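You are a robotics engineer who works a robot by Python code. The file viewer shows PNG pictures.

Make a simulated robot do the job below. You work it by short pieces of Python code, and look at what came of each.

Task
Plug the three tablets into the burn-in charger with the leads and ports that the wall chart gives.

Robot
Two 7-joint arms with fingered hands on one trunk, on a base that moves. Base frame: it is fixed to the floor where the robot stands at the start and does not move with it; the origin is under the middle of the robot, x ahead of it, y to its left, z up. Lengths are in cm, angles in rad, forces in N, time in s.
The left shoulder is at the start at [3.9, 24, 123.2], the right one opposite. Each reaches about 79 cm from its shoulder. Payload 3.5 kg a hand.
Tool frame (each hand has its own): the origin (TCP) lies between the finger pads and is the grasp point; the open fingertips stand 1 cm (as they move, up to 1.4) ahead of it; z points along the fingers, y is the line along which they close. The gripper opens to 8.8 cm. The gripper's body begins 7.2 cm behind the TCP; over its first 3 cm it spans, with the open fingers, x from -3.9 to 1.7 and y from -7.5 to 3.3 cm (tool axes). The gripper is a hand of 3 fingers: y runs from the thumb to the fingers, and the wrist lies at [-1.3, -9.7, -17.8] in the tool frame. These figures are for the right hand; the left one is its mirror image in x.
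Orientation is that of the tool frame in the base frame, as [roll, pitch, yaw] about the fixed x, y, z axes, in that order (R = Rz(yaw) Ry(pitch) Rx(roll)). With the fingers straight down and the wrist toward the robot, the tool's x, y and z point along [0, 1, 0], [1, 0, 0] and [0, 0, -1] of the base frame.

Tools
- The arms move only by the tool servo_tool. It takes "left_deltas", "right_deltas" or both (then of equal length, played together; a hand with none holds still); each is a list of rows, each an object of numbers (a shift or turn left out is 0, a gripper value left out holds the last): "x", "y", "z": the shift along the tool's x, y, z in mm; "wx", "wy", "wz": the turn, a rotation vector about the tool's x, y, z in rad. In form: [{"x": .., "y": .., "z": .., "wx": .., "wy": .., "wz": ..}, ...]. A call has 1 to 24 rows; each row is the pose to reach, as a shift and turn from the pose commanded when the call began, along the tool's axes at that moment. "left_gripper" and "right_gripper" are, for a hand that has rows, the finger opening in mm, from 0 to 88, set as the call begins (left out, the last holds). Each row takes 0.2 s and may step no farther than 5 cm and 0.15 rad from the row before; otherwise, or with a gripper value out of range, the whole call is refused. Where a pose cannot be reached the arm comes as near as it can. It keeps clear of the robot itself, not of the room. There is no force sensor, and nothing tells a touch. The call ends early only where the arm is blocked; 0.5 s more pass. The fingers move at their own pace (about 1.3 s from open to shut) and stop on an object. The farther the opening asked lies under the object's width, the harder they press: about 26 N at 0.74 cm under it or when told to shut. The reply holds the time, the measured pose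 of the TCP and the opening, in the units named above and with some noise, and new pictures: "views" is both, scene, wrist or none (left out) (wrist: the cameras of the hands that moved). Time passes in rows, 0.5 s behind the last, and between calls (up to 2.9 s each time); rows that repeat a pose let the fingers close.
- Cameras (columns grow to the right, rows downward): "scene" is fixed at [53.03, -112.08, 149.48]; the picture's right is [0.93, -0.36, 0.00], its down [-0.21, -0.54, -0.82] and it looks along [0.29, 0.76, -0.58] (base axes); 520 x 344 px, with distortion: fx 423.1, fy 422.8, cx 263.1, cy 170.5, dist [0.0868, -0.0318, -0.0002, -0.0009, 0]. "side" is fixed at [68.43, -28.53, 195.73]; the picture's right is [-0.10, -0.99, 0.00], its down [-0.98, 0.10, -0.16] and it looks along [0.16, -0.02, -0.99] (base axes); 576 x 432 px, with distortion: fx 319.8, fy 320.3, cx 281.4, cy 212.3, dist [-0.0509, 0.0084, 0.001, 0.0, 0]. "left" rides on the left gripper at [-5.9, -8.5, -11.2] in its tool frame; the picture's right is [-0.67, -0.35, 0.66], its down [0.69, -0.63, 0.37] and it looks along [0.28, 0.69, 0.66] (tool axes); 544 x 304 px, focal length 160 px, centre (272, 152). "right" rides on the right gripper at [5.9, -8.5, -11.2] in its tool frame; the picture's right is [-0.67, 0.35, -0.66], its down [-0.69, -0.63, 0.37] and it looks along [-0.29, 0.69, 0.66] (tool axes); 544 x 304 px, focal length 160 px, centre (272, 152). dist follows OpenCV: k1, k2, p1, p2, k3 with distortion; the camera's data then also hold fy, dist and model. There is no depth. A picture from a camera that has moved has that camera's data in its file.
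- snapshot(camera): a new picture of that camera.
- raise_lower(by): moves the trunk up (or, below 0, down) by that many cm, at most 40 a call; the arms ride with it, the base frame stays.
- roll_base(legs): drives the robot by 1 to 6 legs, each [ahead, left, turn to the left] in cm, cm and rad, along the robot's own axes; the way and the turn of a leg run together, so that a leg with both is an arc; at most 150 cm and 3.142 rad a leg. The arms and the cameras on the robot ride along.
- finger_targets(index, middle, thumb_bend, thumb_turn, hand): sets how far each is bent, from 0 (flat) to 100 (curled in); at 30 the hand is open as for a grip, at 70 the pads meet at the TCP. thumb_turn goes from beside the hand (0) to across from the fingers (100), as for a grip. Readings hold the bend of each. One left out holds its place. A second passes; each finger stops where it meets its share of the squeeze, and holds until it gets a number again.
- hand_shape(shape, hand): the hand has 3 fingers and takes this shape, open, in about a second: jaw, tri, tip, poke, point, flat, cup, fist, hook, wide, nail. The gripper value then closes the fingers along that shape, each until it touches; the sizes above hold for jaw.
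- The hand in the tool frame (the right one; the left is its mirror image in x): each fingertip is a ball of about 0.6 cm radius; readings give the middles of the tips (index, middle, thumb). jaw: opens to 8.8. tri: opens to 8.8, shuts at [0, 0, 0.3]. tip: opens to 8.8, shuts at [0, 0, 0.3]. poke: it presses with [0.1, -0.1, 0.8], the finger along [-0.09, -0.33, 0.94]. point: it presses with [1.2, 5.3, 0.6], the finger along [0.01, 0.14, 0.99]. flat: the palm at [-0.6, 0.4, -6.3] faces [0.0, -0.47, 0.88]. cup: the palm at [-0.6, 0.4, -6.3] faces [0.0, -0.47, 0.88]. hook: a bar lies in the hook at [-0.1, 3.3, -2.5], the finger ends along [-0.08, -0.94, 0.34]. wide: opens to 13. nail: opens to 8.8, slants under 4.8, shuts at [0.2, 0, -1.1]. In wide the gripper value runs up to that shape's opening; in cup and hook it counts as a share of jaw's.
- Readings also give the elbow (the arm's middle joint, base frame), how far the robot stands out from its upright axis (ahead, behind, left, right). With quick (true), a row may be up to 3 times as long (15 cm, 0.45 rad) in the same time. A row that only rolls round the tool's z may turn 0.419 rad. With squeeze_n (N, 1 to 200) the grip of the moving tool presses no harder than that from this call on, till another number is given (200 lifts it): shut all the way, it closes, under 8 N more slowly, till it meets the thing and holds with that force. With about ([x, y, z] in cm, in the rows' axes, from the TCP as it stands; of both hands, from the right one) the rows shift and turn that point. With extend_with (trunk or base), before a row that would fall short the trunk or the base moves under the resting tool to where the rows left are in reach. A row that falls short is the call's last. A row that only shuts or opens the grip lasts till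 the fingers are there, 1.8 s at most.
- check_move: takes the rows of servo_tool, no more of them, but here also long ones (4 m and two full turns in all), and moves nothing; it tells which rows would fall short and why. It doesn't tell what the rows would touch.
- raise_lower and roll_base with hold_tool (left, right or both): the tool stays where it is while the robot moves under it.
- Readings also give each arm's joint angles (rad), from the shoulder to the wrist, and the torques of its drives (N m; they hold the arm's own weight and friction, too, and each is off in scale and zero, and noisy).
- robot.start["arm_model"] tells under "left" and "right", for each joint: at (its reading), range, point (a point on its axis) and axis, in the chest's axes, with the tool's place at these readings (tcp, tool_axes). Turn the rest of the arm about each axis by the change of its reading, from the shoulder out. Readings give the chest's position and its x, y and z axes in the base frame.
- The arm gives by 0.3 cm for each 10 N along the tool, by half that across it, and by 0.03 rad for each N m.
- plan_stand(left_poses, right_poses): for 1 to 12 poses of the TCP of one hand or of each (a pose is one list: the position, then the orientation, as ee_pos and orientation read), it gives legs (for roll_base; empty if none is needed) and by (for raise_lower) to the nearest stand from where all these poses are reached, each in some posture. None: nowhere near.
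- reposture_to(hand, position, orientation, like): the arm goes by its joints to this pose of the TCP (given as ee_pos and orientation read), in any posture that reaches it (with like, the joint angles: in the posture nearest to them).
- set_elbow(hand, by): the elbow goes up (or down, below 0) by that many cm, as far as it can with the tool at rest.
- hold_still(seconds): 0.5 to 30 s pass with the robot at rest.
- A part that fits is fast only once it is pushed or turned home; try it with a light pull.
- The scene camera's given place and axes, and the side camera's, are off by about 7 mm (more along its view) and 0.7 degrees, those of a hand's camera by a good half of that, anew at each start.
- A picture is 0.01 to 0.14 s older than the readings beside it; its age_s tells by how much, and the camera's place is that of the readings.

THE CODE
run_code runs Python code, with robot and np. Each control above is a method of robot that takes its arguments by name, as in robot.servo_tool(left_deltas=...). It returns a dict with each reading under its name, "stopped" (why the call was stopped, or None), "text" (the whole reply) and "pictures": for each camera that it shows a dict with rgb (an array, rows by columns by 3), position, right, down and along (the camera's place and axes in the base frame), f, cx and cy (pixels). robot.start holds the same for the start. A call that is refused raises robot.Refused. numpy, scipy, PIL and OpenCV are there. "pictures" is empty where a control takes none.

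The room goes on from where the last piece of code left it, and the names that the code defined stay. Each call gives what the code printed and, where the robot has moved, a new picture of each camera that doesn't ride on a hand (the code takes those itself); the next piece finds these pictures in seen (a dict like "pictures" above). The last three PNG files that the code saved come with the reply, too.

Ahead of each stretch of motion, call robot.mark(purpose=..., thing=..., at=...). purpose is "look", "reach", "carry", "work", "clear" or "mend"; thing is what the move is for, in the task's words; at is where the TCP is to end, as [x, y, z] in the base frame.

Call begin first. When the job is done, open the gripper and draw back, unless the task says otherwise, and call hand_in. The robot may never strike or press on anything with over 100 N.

Request:
begin()

```text
The code runs in /workdir/runs/start0.
t: 0.0
left_ee_pos: [43.32, 8.08, 103.08]
left_orientation: [-3.139, -0.001, 1.571]
left_finger_gap: 8.76
left_shape: jaw
left_bend: [30.0, 30.0, 30.0, 97.0]
left_fingertips: [[-0.54, 4.89, 0.22], [0.91, 5.08, 0.29], [0.07, -5.01, 0.09]]
left_joint angles: [0.557, -0.103, -0.286, 2.15, 0.939, -2.73, 1.489]
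left_joint torques: [8.3, -2.2, 0.48, 3.22, -0.1, 0.09, 0.06]
left_elbow: [19.33, 18.19, 97.97]
right_ee_pos: [46.63, -30.21, 100.17]
right_orientation: [-3.14, -0.003, 1.572]
right_finger_gap: 8.73
right_shape: jaw
right_bend: [30.0, 30.0, 30.0, 97.0]
right_fingertips: [[0.42, 4.96, 0.16], [-0.91, 4.97, 0.26], [-0.02, -5.08, 0.18]]
right_joint angles: [0.387, 0.628, 0.007, 2.094, 1.251, -2.087, 1.098]
right_joint torques: [10.25, 6.98, 4.58, 3.34, -0.06, 0.3, 0.06]
right_elbow: [15.48, -40.72, 101.04]
trunk travel left (down, up): [-30.7, 14.8]
robot x, y, heading: [-0.53, 0.14, 0.001]
stands out: [53.1, 23.0, 30.6, 48.2]
chest position: [-0.84, -0.12, 123.16]
chest axes: [[0.9981, 0.0001, -0.0615], [0.0, 1.0, 0.001], [0.0615, -0.001, 0.9981]]
at 0 s; pictures: scene, side
```

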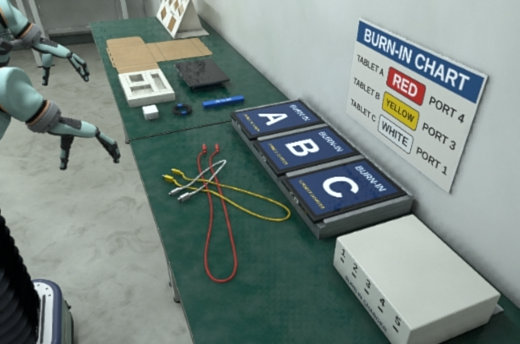

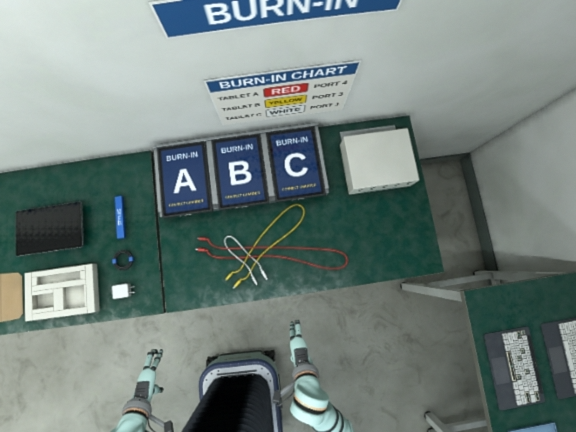

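```python
import numpy as np, cv2, json
from PIL import Image
s=robot.start
print(s.keys())
print(s['arm_model'])
for k,v in s['pictures'].items():
    print(k,{a:(b if a!='rgb' else b.shape) for a,b in v.items()})
def up(img,box=None,k=3,name='a.png',interp=cv2.INTER_CUBIC):
    if box is not None:
        x0,y0,x1,y1=box; img=img[y0:y1,x0:x1]
    im=cv2.resize(np.ascontiguousarray(img),None,fx=k,fy=k,interpolation=interp)
    Image.fromarray(im).save(name)
up(s['pictures']['scene']['rgb'],None,3,'a.png')
up(s['pictures']['side']['rgb'],(140,100,460,320),5,'b.png')
```

```text
dict_keys(['stopped', 'text', 't', 'left_ee_pos', 'left_orientation', 'left_finger_gap', 'left_shape', 'left_bend', 'left_fingertips', 'left_joint angles', 'left_joint torques', 'left_elbow', 'right_ee_pos', 'right_orientation', 'right_finger_gap', 'right_shape', 'right_bend', 'right_fingertips', 'right_joint angles', 'right_joint torques', 'right_elbow', 'trunk travel left (down, up)', 'robot x, y, heading', 'stands out', 'chest position', 'chest axes', 'pictures', 'arm_model'])
{'left': {'at': [0.55589, -0.10315, -0.28623, 2.15007, 0.93986, -2.73039, 1.48929], 'range': [[-1.15192, 2.96706], [-0.40143, 2.56563], [-2.56563, 2.56563], [0.03491, 2.51327], [-2.86234, 2.86234], [-2.86234, 2.86234], [-3.00197, 3.00197]], 'point': [[3.74, 17.43, 0.09], [4.79, 24.08, 0.37], [9.19, 22.77, -7.41], [21.65, 18.49, -24.12], [27.36, 14.94, -17.28], [34.47, 9.57, -0.01], [38.04, 9.57, -4.18]], 'axis': [[0.0005, -0.9556, -0.2945], [0.8484, -0.1555, 0.5061], [-0.4872, 0.1448, 0.8612], [-0.4382, -0.8935, -0.0977], [-0.3655, 0.2765, -0.8888], [-0.9809, -0.0708, -0.1814], [-0.6504, 0.0007, 0.7596]], 'slides': [False, False, False, False, False, False, False], 'tcp': [45.24, 8.28, -17.15], 'tool_axes': [[-0.0001, 1.0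, -0.001], [0.9981, 0.0001, 0.0623], [0.0623, -0.001, -0.9981]]}, 'right': {'at': [0.38834, 0.62902, 0.00733, 2.0944, 1.25192, -2.08759, 1.09834], 'range': [[-1.15192, 2.96706], [-0.40143, 2.56563], [-2.56563, 2.56563], [0.03491, 2.51327], [-2.86234, 2.86234], [-2.86234, 2.86234], [-3.00197, 3.00197]], 'point': [[3.74, -17.17, 0.13], [4.49, -23.87, 0.28], [7.74, -29.0, -6.41], [18.0, -40.68, -20.94], [25.9, -38.5, -15.97], [37.96, -31.19, -2.59], [41.53, -31.19, -6.77]], 'axis': [[-0.0007, -0.955, 0.2965], [-0.9248, -0.1122, -0.3635], [0.3598, -0.5684, -0.7399], [-0.1303, -0.8159, 0.5634], [0.6202, 0.3762, 0.6883], [0.9109, -0.3943, 0.1215], [0.65, -0.001, -0.76]], 'slides': [False, False, False, False, False, False, False], 'tcp': [48.73, -29.94, -19.74], 'tool_axes': [[0.0003, 1.0, -0.001], [0.9981, -0.0003, 0.0617], [0.0617, -0.001, -0.9981]]}}
scene {'position': array([  53.03, -112.08,  149.48]), 'right': array([ 0.9333, -0.3592,  0.    ]), 'down': array([-0.2081, -0.5407, -0.8151]), 'along': array([ 0.2927,  0.7607, -0.5793]), 'f': 423.1, 'cx': 263.1, 'cy': 170.5, 'fy': 422.8, 'dist': array([ 0.0868, -0.0318, -0.0002, -0.0009,  0.    ]), 'model': 'radial', 'age_s': 0.051, 'rgb': (344, 520, 3)}
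right {'position': array([ 38.25, -24.24, 111.58]), 'right': array([ 0.3496, -0.6707,  0.6541]), 'down': array([-0.6305, -0.6849, -0.3652]), 'along': array([ 0.693 , -0.2848, -0.6623]), 'f': 160.2, 'cx': 272.0, 'cy': 152.0, 'age_s': 0.038, 'rgb': (304, 544, 3)}
left {'position': array([ 34.73,   2.25, 114.16]), 'right': array([-0.3499, -0.6693, -0.6555]), 'down': array([-0.6302,  0.6859, -0.3639]), 'along': array([ 0.6931,  0.2857, -0.6618]), 'f': 160.2, 'cx': 272.0, 'cy': 152.0, 'age_s': 0.05, 'rgb': (304, 544, 3)}
side {'position': array([ 68.43, -28.53, 195.73]), 'right': array([-0.1031, -0.9947,  0.    ]), 'down': array([-0.9814,  0.1018, -0.1628]), 'along': array([ 0.1619, -0.0168, -0.9867]), 'f': 319.8, 'cx': 281.4, 'cy': 212.3, 'fy': 320.3, 'dist': array([-0.0509,  0.0084,  0.001 ,  0.    ,  0.    ]), 'model': 'radial', 'age_s': 0.03, 'rgb': (432, 576, 3)}
at 0 s; pictures: a.png, b.png
```

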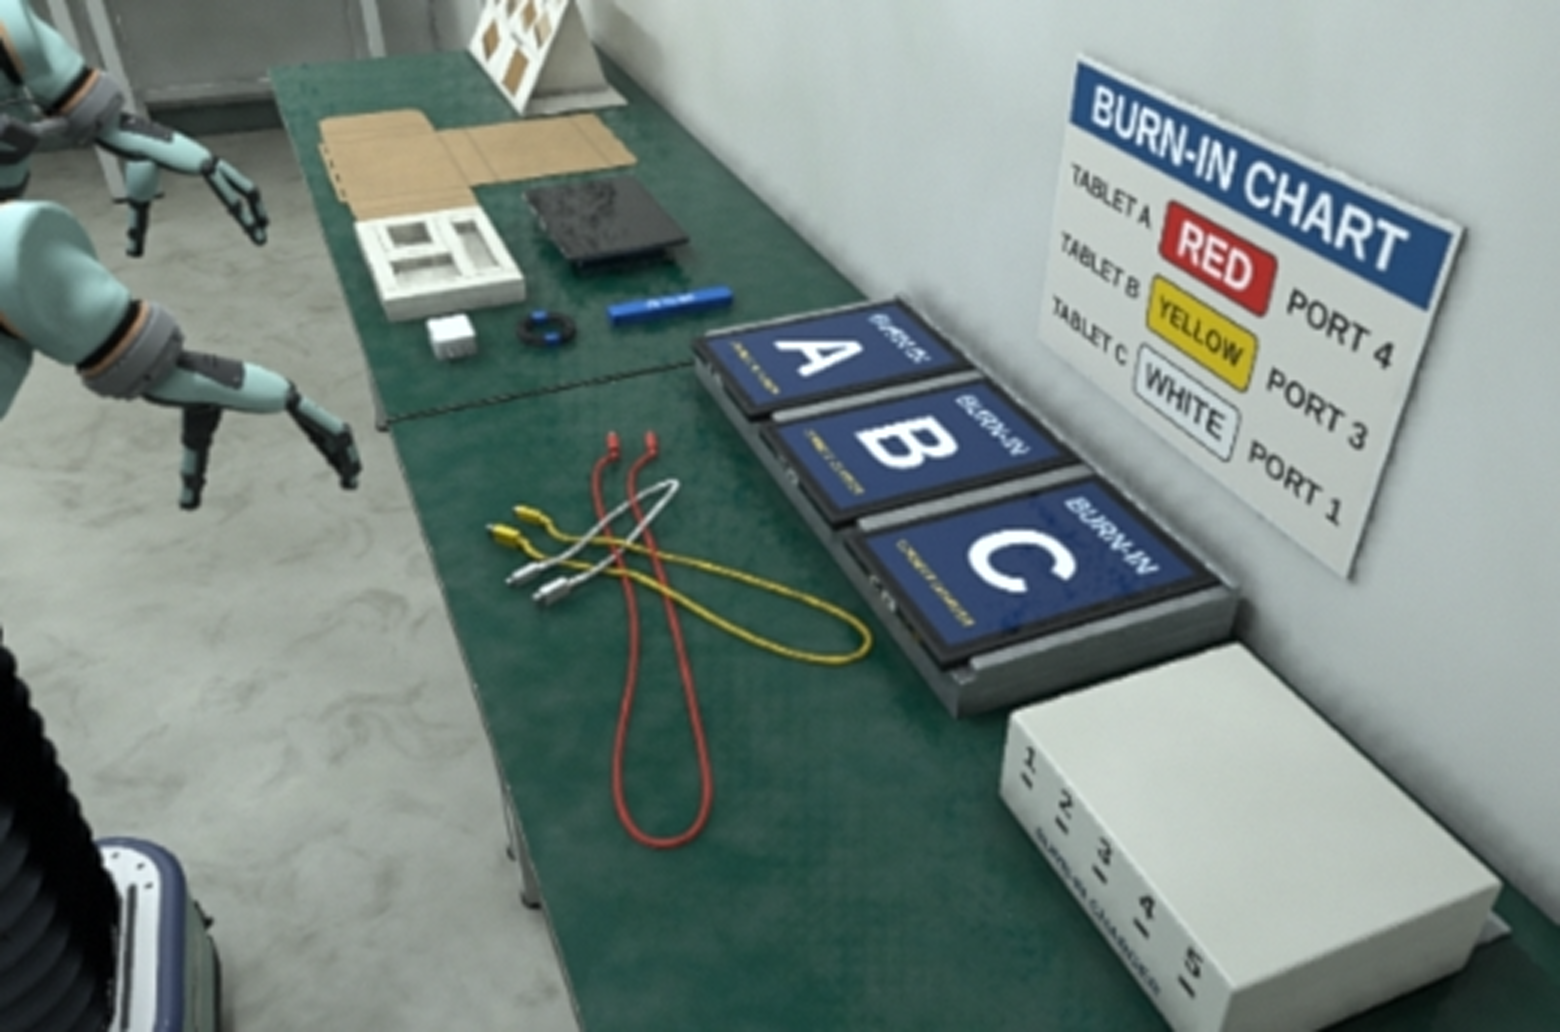

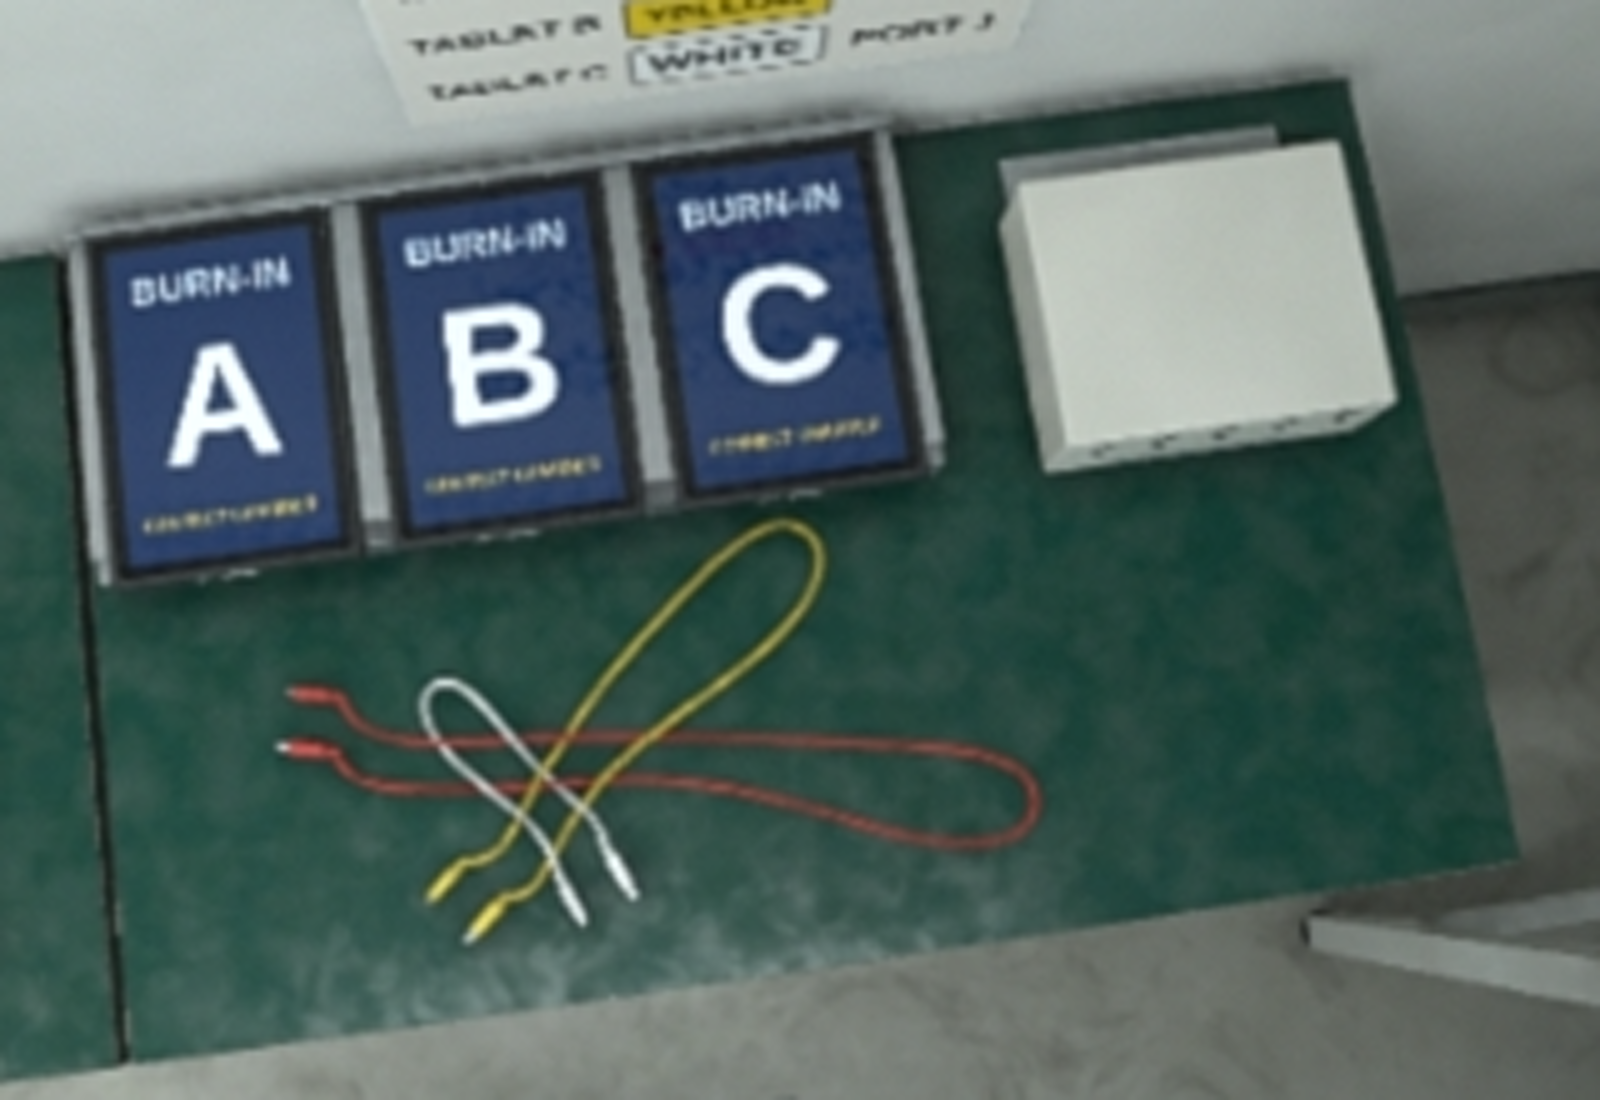

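```python
def snap(cam,n=1):
    ps=[robot.snapshot(camera=cam)['pictures'][cam] for i in range(n)]
    p=dict(ps[-1]); 
    p['rgb']=np.clip(np.mean([q['rgb'].astype(np.float32) for q in ps],0)+0.5,0,255).astype(np.uint8)
    for k in ('position','right','down','along'):
        p[k]=np.mean([q[k] for q in ps],0)
    return p
import time
t0=time.time()
S0={c:snap(c,6) for c in ('scene','side')}
S0.update({c:snap(c,2) for c in ('left','right')})
print(time.time()-t0)
up(S0['left']['rgb'],None,3,'a.png')
up(S0['right']['rgb'],None,3,'b.png')
up(S0['scene']['rgb'],(150,130,310,230),9,'c.png')
print(robot.snapshot(camera='left')['text'])
```

```text
9.263936758041382
taken
at 0 s; pictures: a.png, b.png, c.png
```

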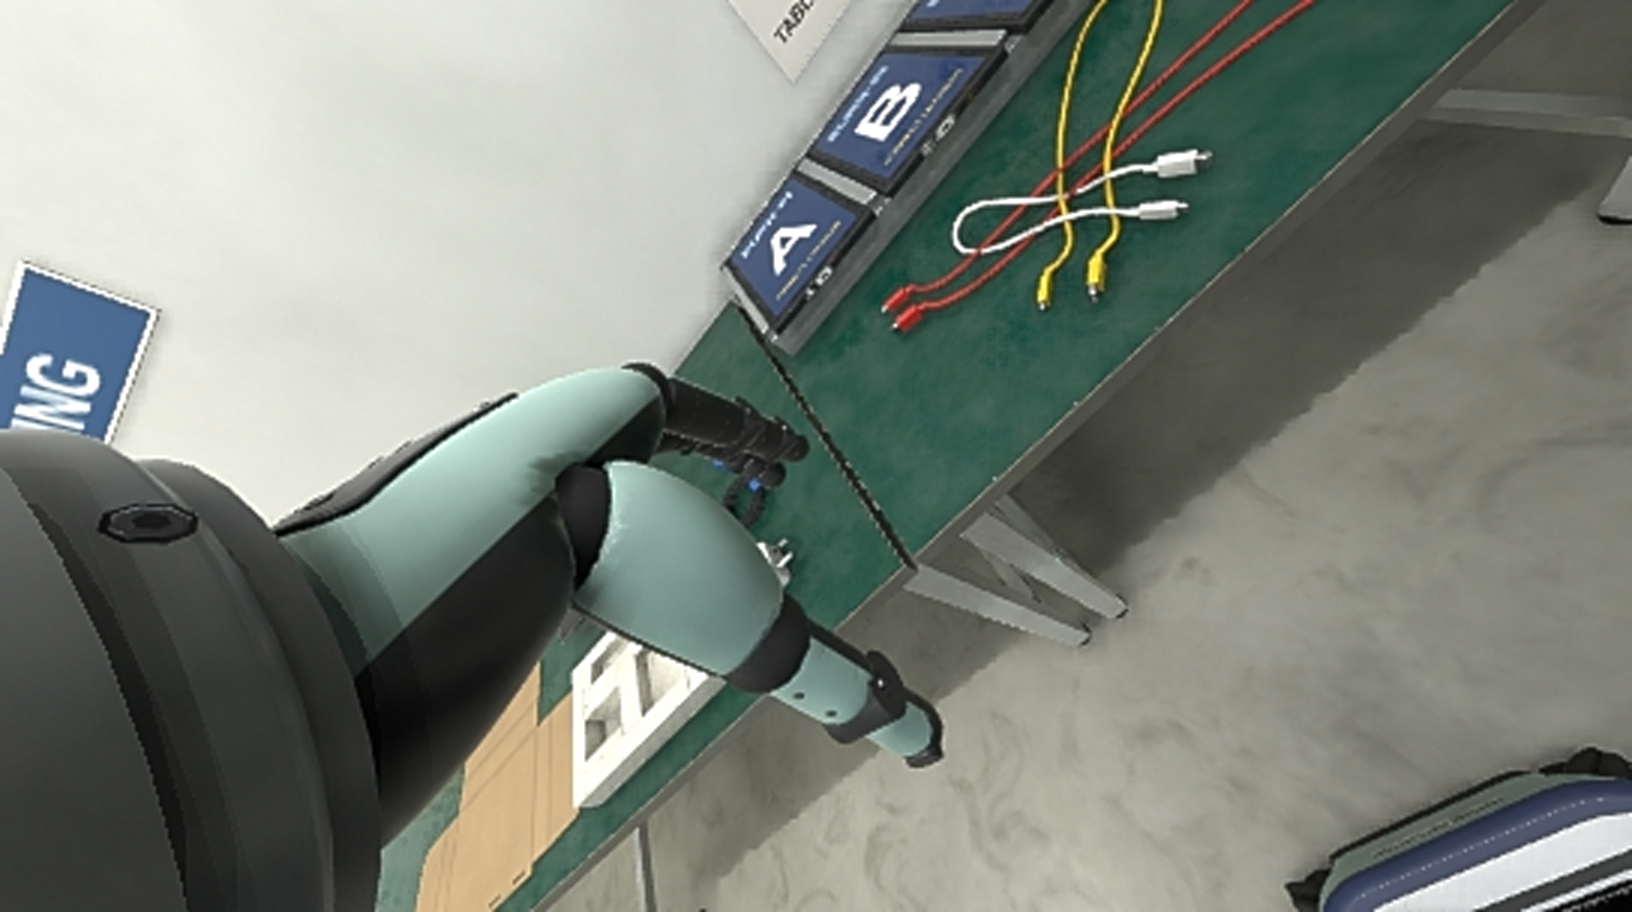

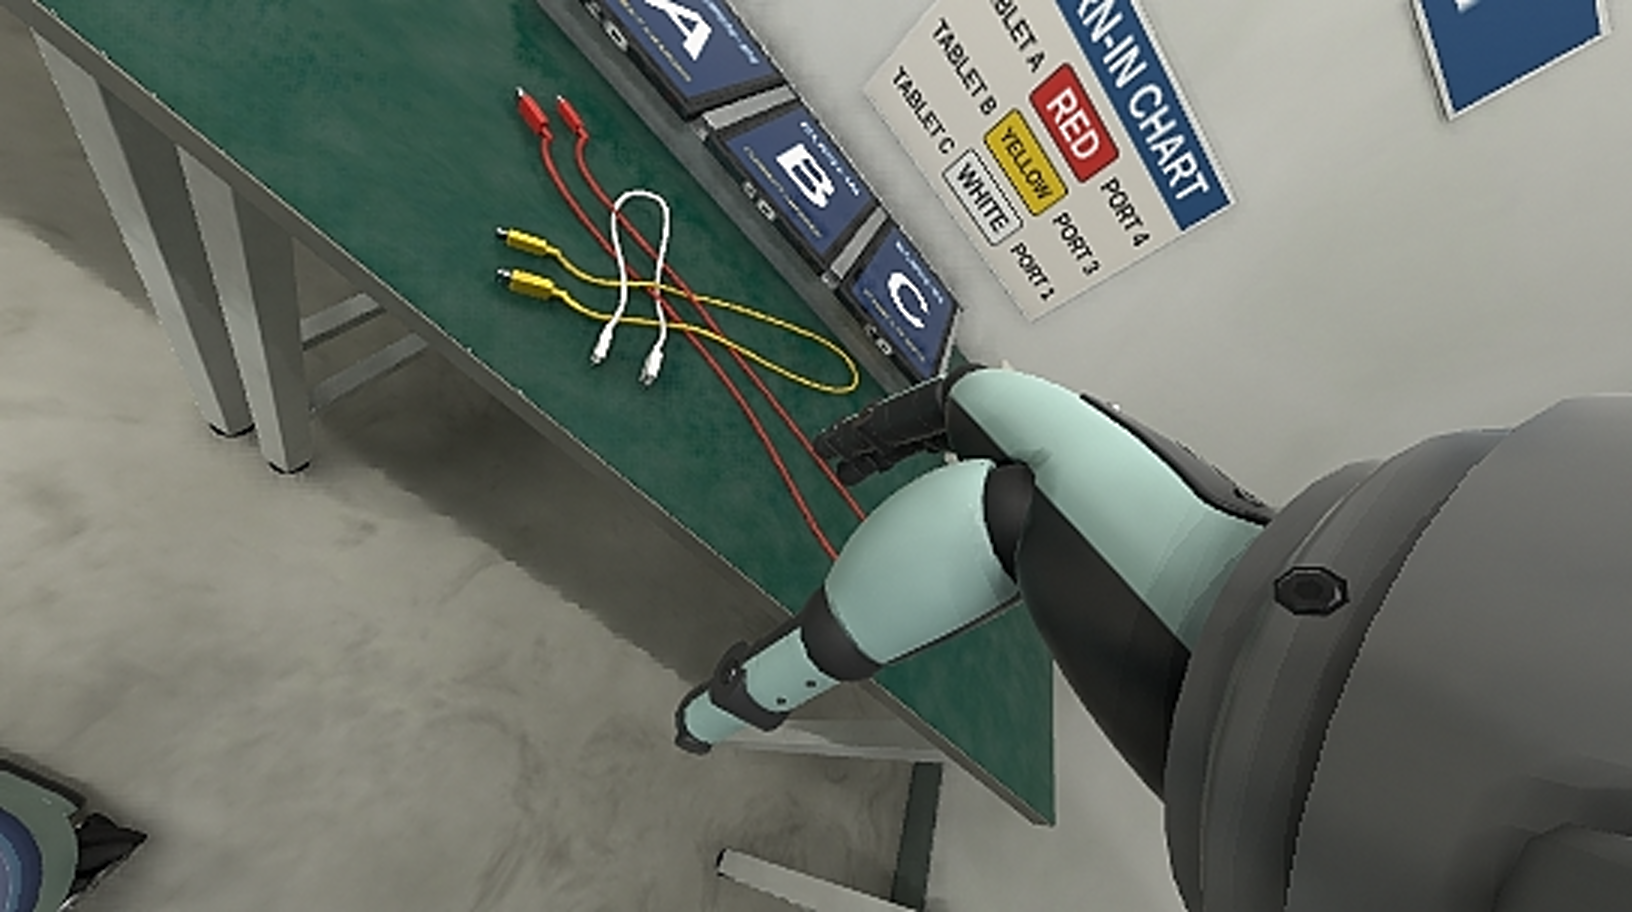

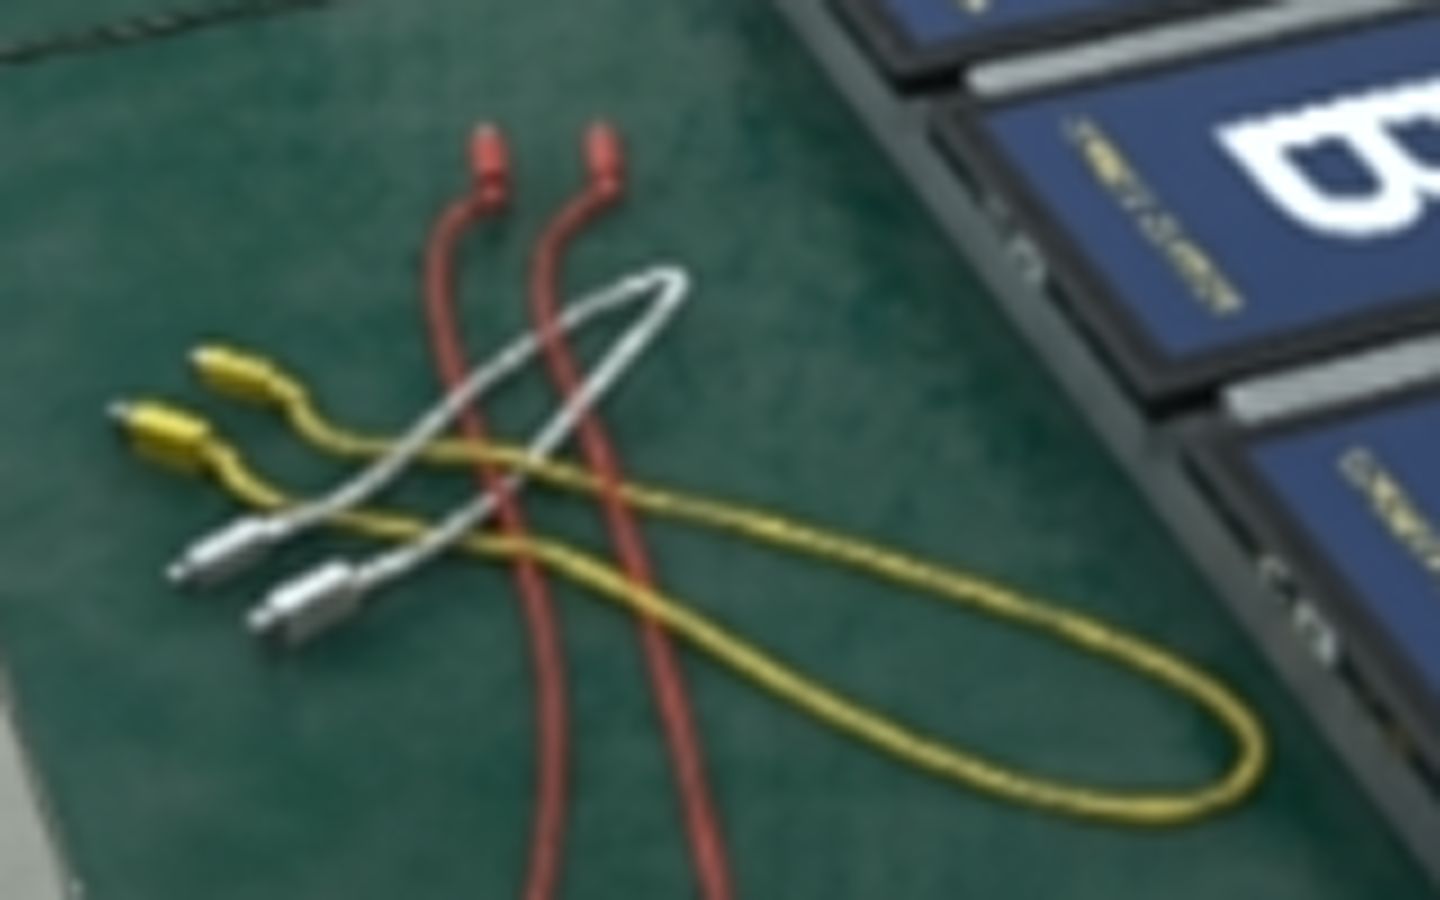

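```python
from scipy.spatial.transform import Rotation as Rot
from scipy.optimize import least_squares
def Kd(p):
    K=np.array([[p['f'],0,p['cx']],[0,p.get('fy',p['f']),p['cy']],[0,0,1.]])
    return K,np.array(p.get('dist',np.zeros(5)),float)
def camR(p):
    M=np.array([p['right'],p['down'],p['along']],float)
    u,s_,vt=np.linalg.svd(M); return u@vt
def proj(p,X):
    X=np.atleast_2d(np.array(X,float)); K,d=Kd(p)
    c=(X-p['position'])@camR(p).T
    x=c[:,0]/c[:,2]; y=c[:,1]/c[:,2]; r2=x*x+y*y
    g=1+d[0]*r2+d[1]*r2*r2+d[4]*r2**3
    xd=x*g+2*d[2]*x*y+d[3]*(r2+2*x*x); yd=y*g+d[2]*(r2+2*y*y)+2*d[3]*x*y
    return np.stack([K[0,0]*xd+K[0,2],K[1,1]*yd+K[1,2]],1)
def ray(p,uv):
    K,d=Kd(p)
    n=cv2.undistortPoints(np.array([[uv]],float),K,d)[0,0]
    v=camR(p).T@np.array([n[0],n[1],1.]); return v/np.linalg.norm(v)
def onz(p,uv,z):
    v=ray(p,uv); t=(z-p['position'][2])/v[2]; return p['position']+t*v
def tri(obs):
    A=np.zeros((3,3));b=np.zeros(3)
    for p,uv in obs:
        v=ray(p,uv);M=np.eye(3)-np.outer(v,v);A+=M;b+=M@p['position']
    X=np.linalg.solve(A,b)
    r=least_squares(lambda X:np.concatenate([proj(p,X)[0]-uv for p,uv in obs]),X)
    return r.x.round(2),r.fun.round(1)
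def zoom(p,box,k,name,marks=None,grid=10,gain=1.0,gamma=1.0):
    img=p['rgb'] if isinstance(p,dict) else p
    x0,y0,x1,y1=box
    x0=max(0,x0);y0=max(0,y0);x1=min(img.shape[1],x1);y1=min(img.shape[0],y1)
    im=img[y0:y1,x0:x1].astype(np.float32)/255
    im=np.clip((im*gain),0,1)**gamma
    im=cv2.resize(im,None,fx=k,fy=k,interpolation=cv2.INTER_CUBIC)
    im=np.ascontiguousarray((np.clip(im,0,1)*255).astype(np.uint8))
    f=lambda u,v:(int(round((u-x0+.5)*k-.5)),int(round((v-y0+.5)*k-.5)))
    if grid:
        for u in range((x0+grid-1)//grid*grid,x1,grid):
            a=f(u,y0)[0]; cv2.line(im,(a,0),(a,8),(255,0,255),1); cv2.putText(im,str(u),(a-12,22),0,.42,(255,0,255),1,cv2.LINE_AA)
        for v in range((y0+grid-1)//grid*grid,y1,grid):
            a=f(x0,v)[1]; cv2.line(im,(0,a),(8,a),(255,0,255),1); cv2.putText(im,str(v),(10,a+4),0,.42,(255,0,255),1,cv2.LINE_AA)
        for u in range((x0+grid-1)//grid*grid,x1,grid):
            for v in range((y0+grid-1)//grid*grid,y1,grid):
                cv2.circle(im,f(u,v),1,(255,0,255),-1)
    if marks is not None:
        for m in marks:
            cv2.drawMarker(im,f(*m),(0,255,255),cv2.MARKER_CROSS,9,1)
    if name: Image.fromarray(im).save(name)
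    return im
zoom(S0['side'],(185,195,310,295),12,'a.png')
zoom(S0['right'],(155,20,305,140),10,'b.png')
zoom(S0['left'],(255,20,415,120),10,'c.png')
```

```text
at 0 s; pictures: a.png, b.png, c.png
```

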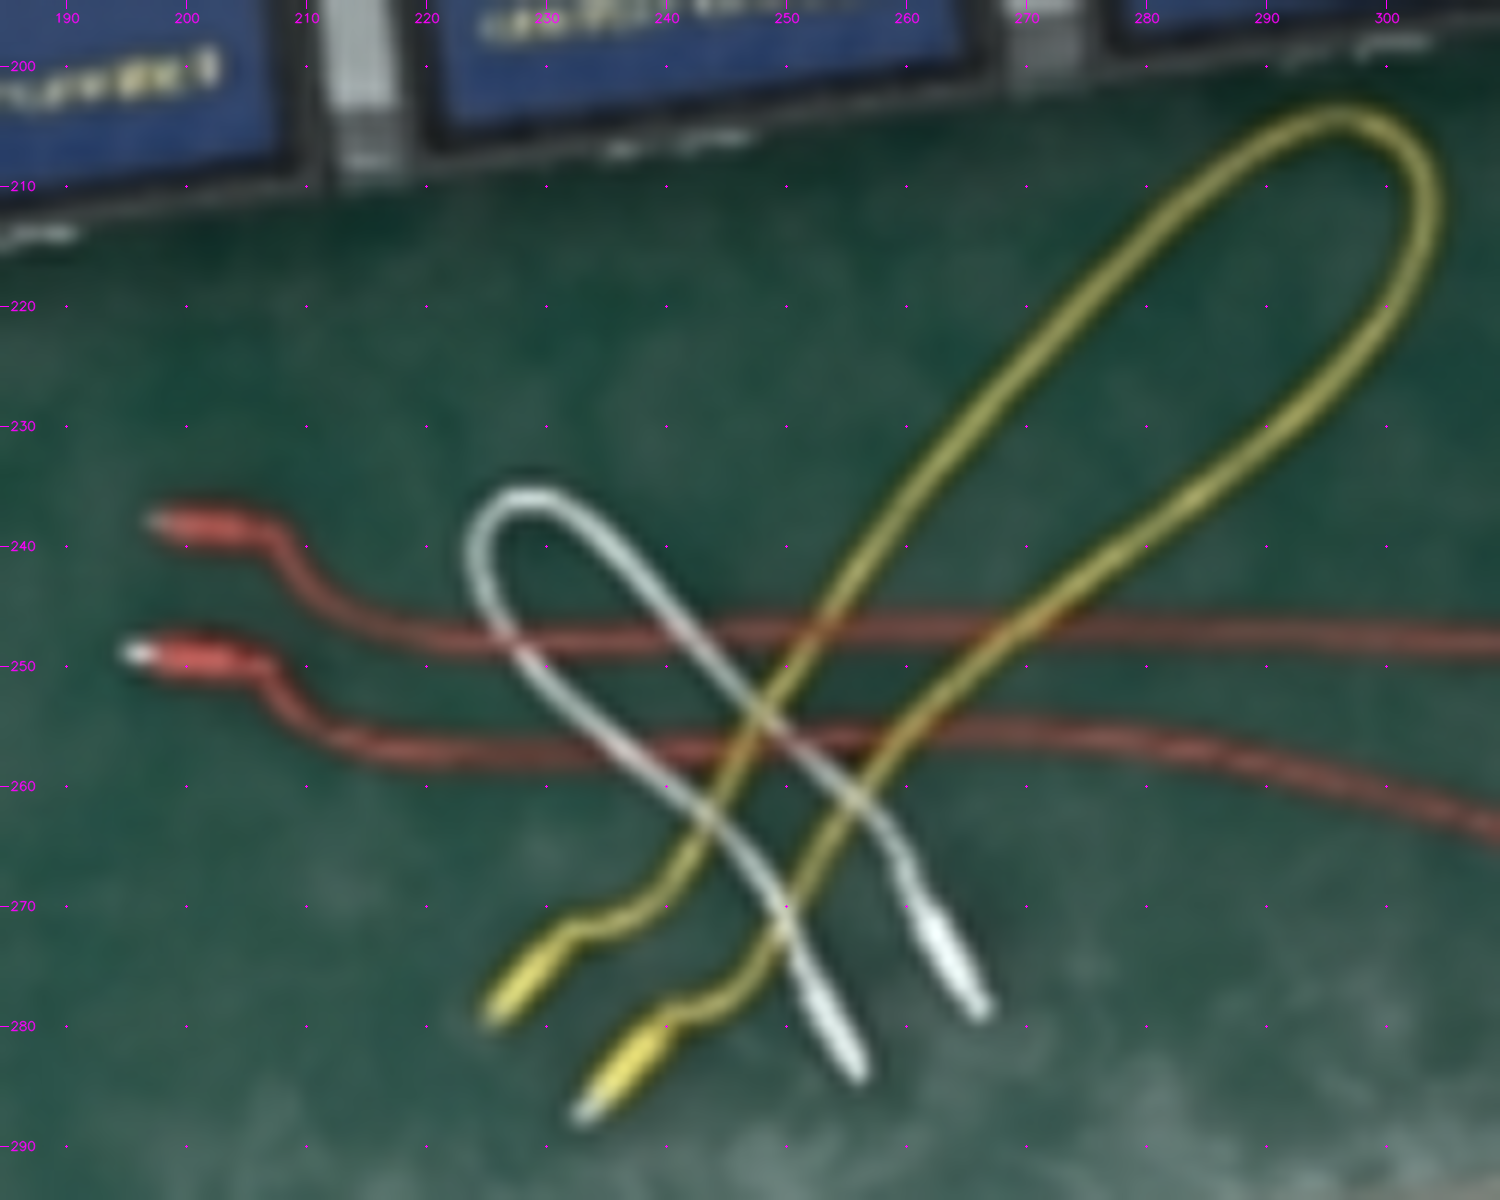

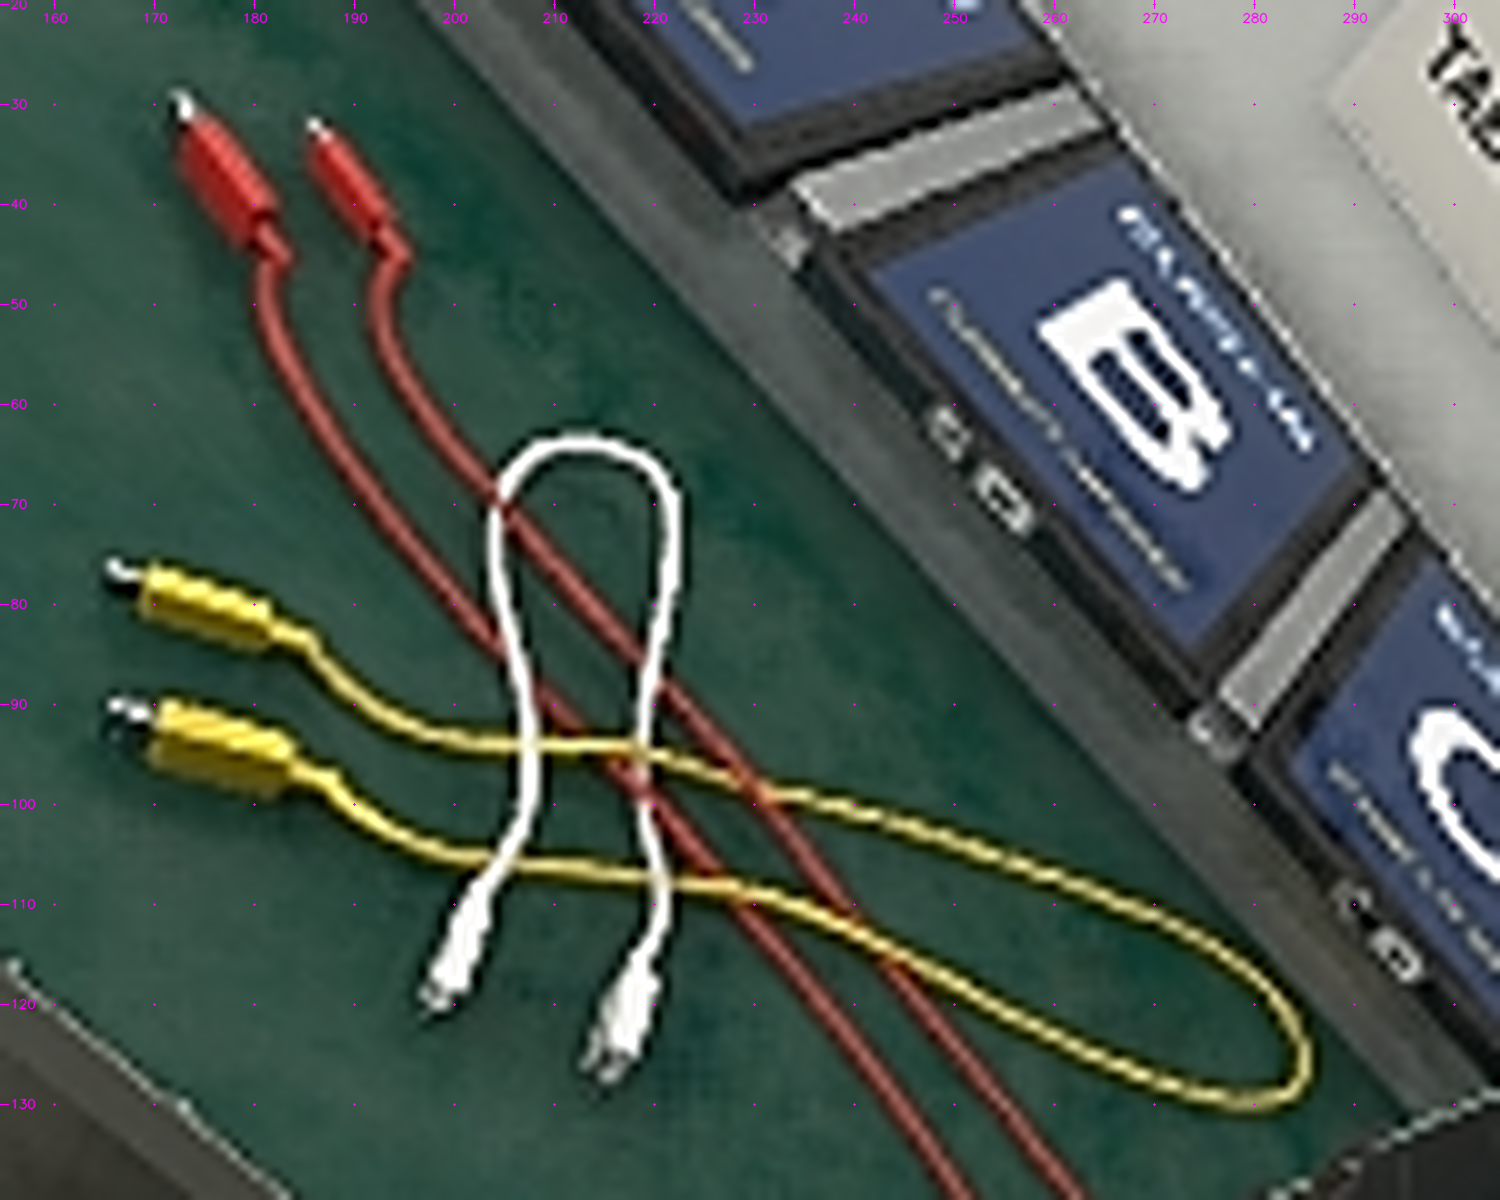

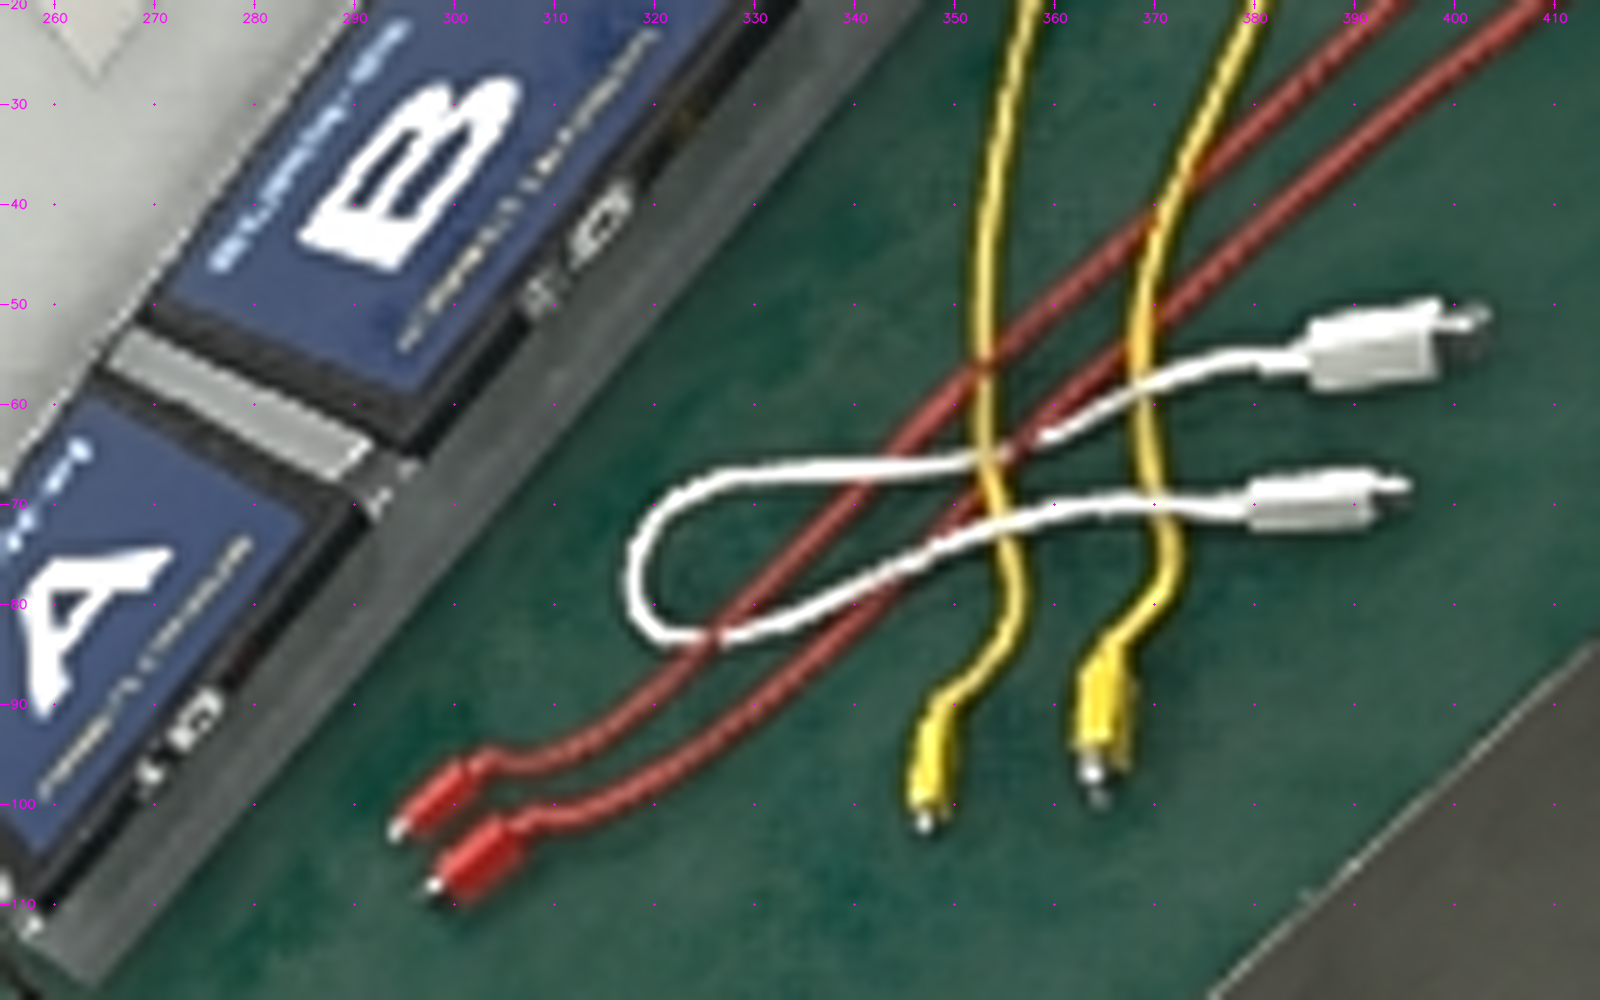

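```python
obs={
'rC':dict(side=(197,237.8),right=(186,32),left=(294,103),scene=(216.2,143.2)),
'rA':dict(side=(195,248.8),right=(172.3,30.5),left=(297.5,109),scene=(203.4,143.4)),
'yC':dict(side=(225.3,279.5),right=(165.5,77),left=(347,102),scene=(171.2,169)),
'yA':dict(side=(232.8,287.5),right=(165.7,91.5),left=(364.3,98.5),scene=(162,175.3)),
'wC':dict(side=(256.3,284.5),right=(198,120),left=(395.5,68.5),scene=(168.4,193.4)),
'wA':dict(side=(266.5,279.3),right=(214.7,126.5),left=(403,53),scene=(177.3,198.7)),
}
for k,o in obs.items():
    print(k,*tri([(S0[c],uv) for c,uv in o.items()]))
zoom(S0['scene'],(320,205,510,344),8,'a.png')
zoom(S0['scene'],(220,90,420,245),8,'b.png',gamma=.7)
zoom(S0['side'],(145,110,430,225),6,'c.png',gamma=.8)
```

```text
rC [81.03  1.45 78.7 ] [-0.3  1.1 -0.4  1.8 -0.1  0.3  1.1 -2.4]
rA [77.03  2.2  79.  ] [ 0.1  1.1 -0.1  1.5 -0.3  0.7  1.  -2.3]
yC [64.84 -7.56 78.58] [-0.8  1.7  0.7  2.2 -0.5  0.9  1.  -2.5]
yA [ 61.8  -10.28  78.79] [-0.2  1.5  0.1  2.  -0.6  0.4  1.3 -2.2]
wC [ 61.98 -18.85  78.7 ] [ 0.1  1.5  0.5  3.  -0.8  0.9  1.4 -2.8]
wA [ 63.61 -22.41  78.95] [-0.7  1.1  0.5  3.4 -0.8  0.5  1.2 -2.5]
at 0 s; pictures: a.png, b.png, c.png
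```

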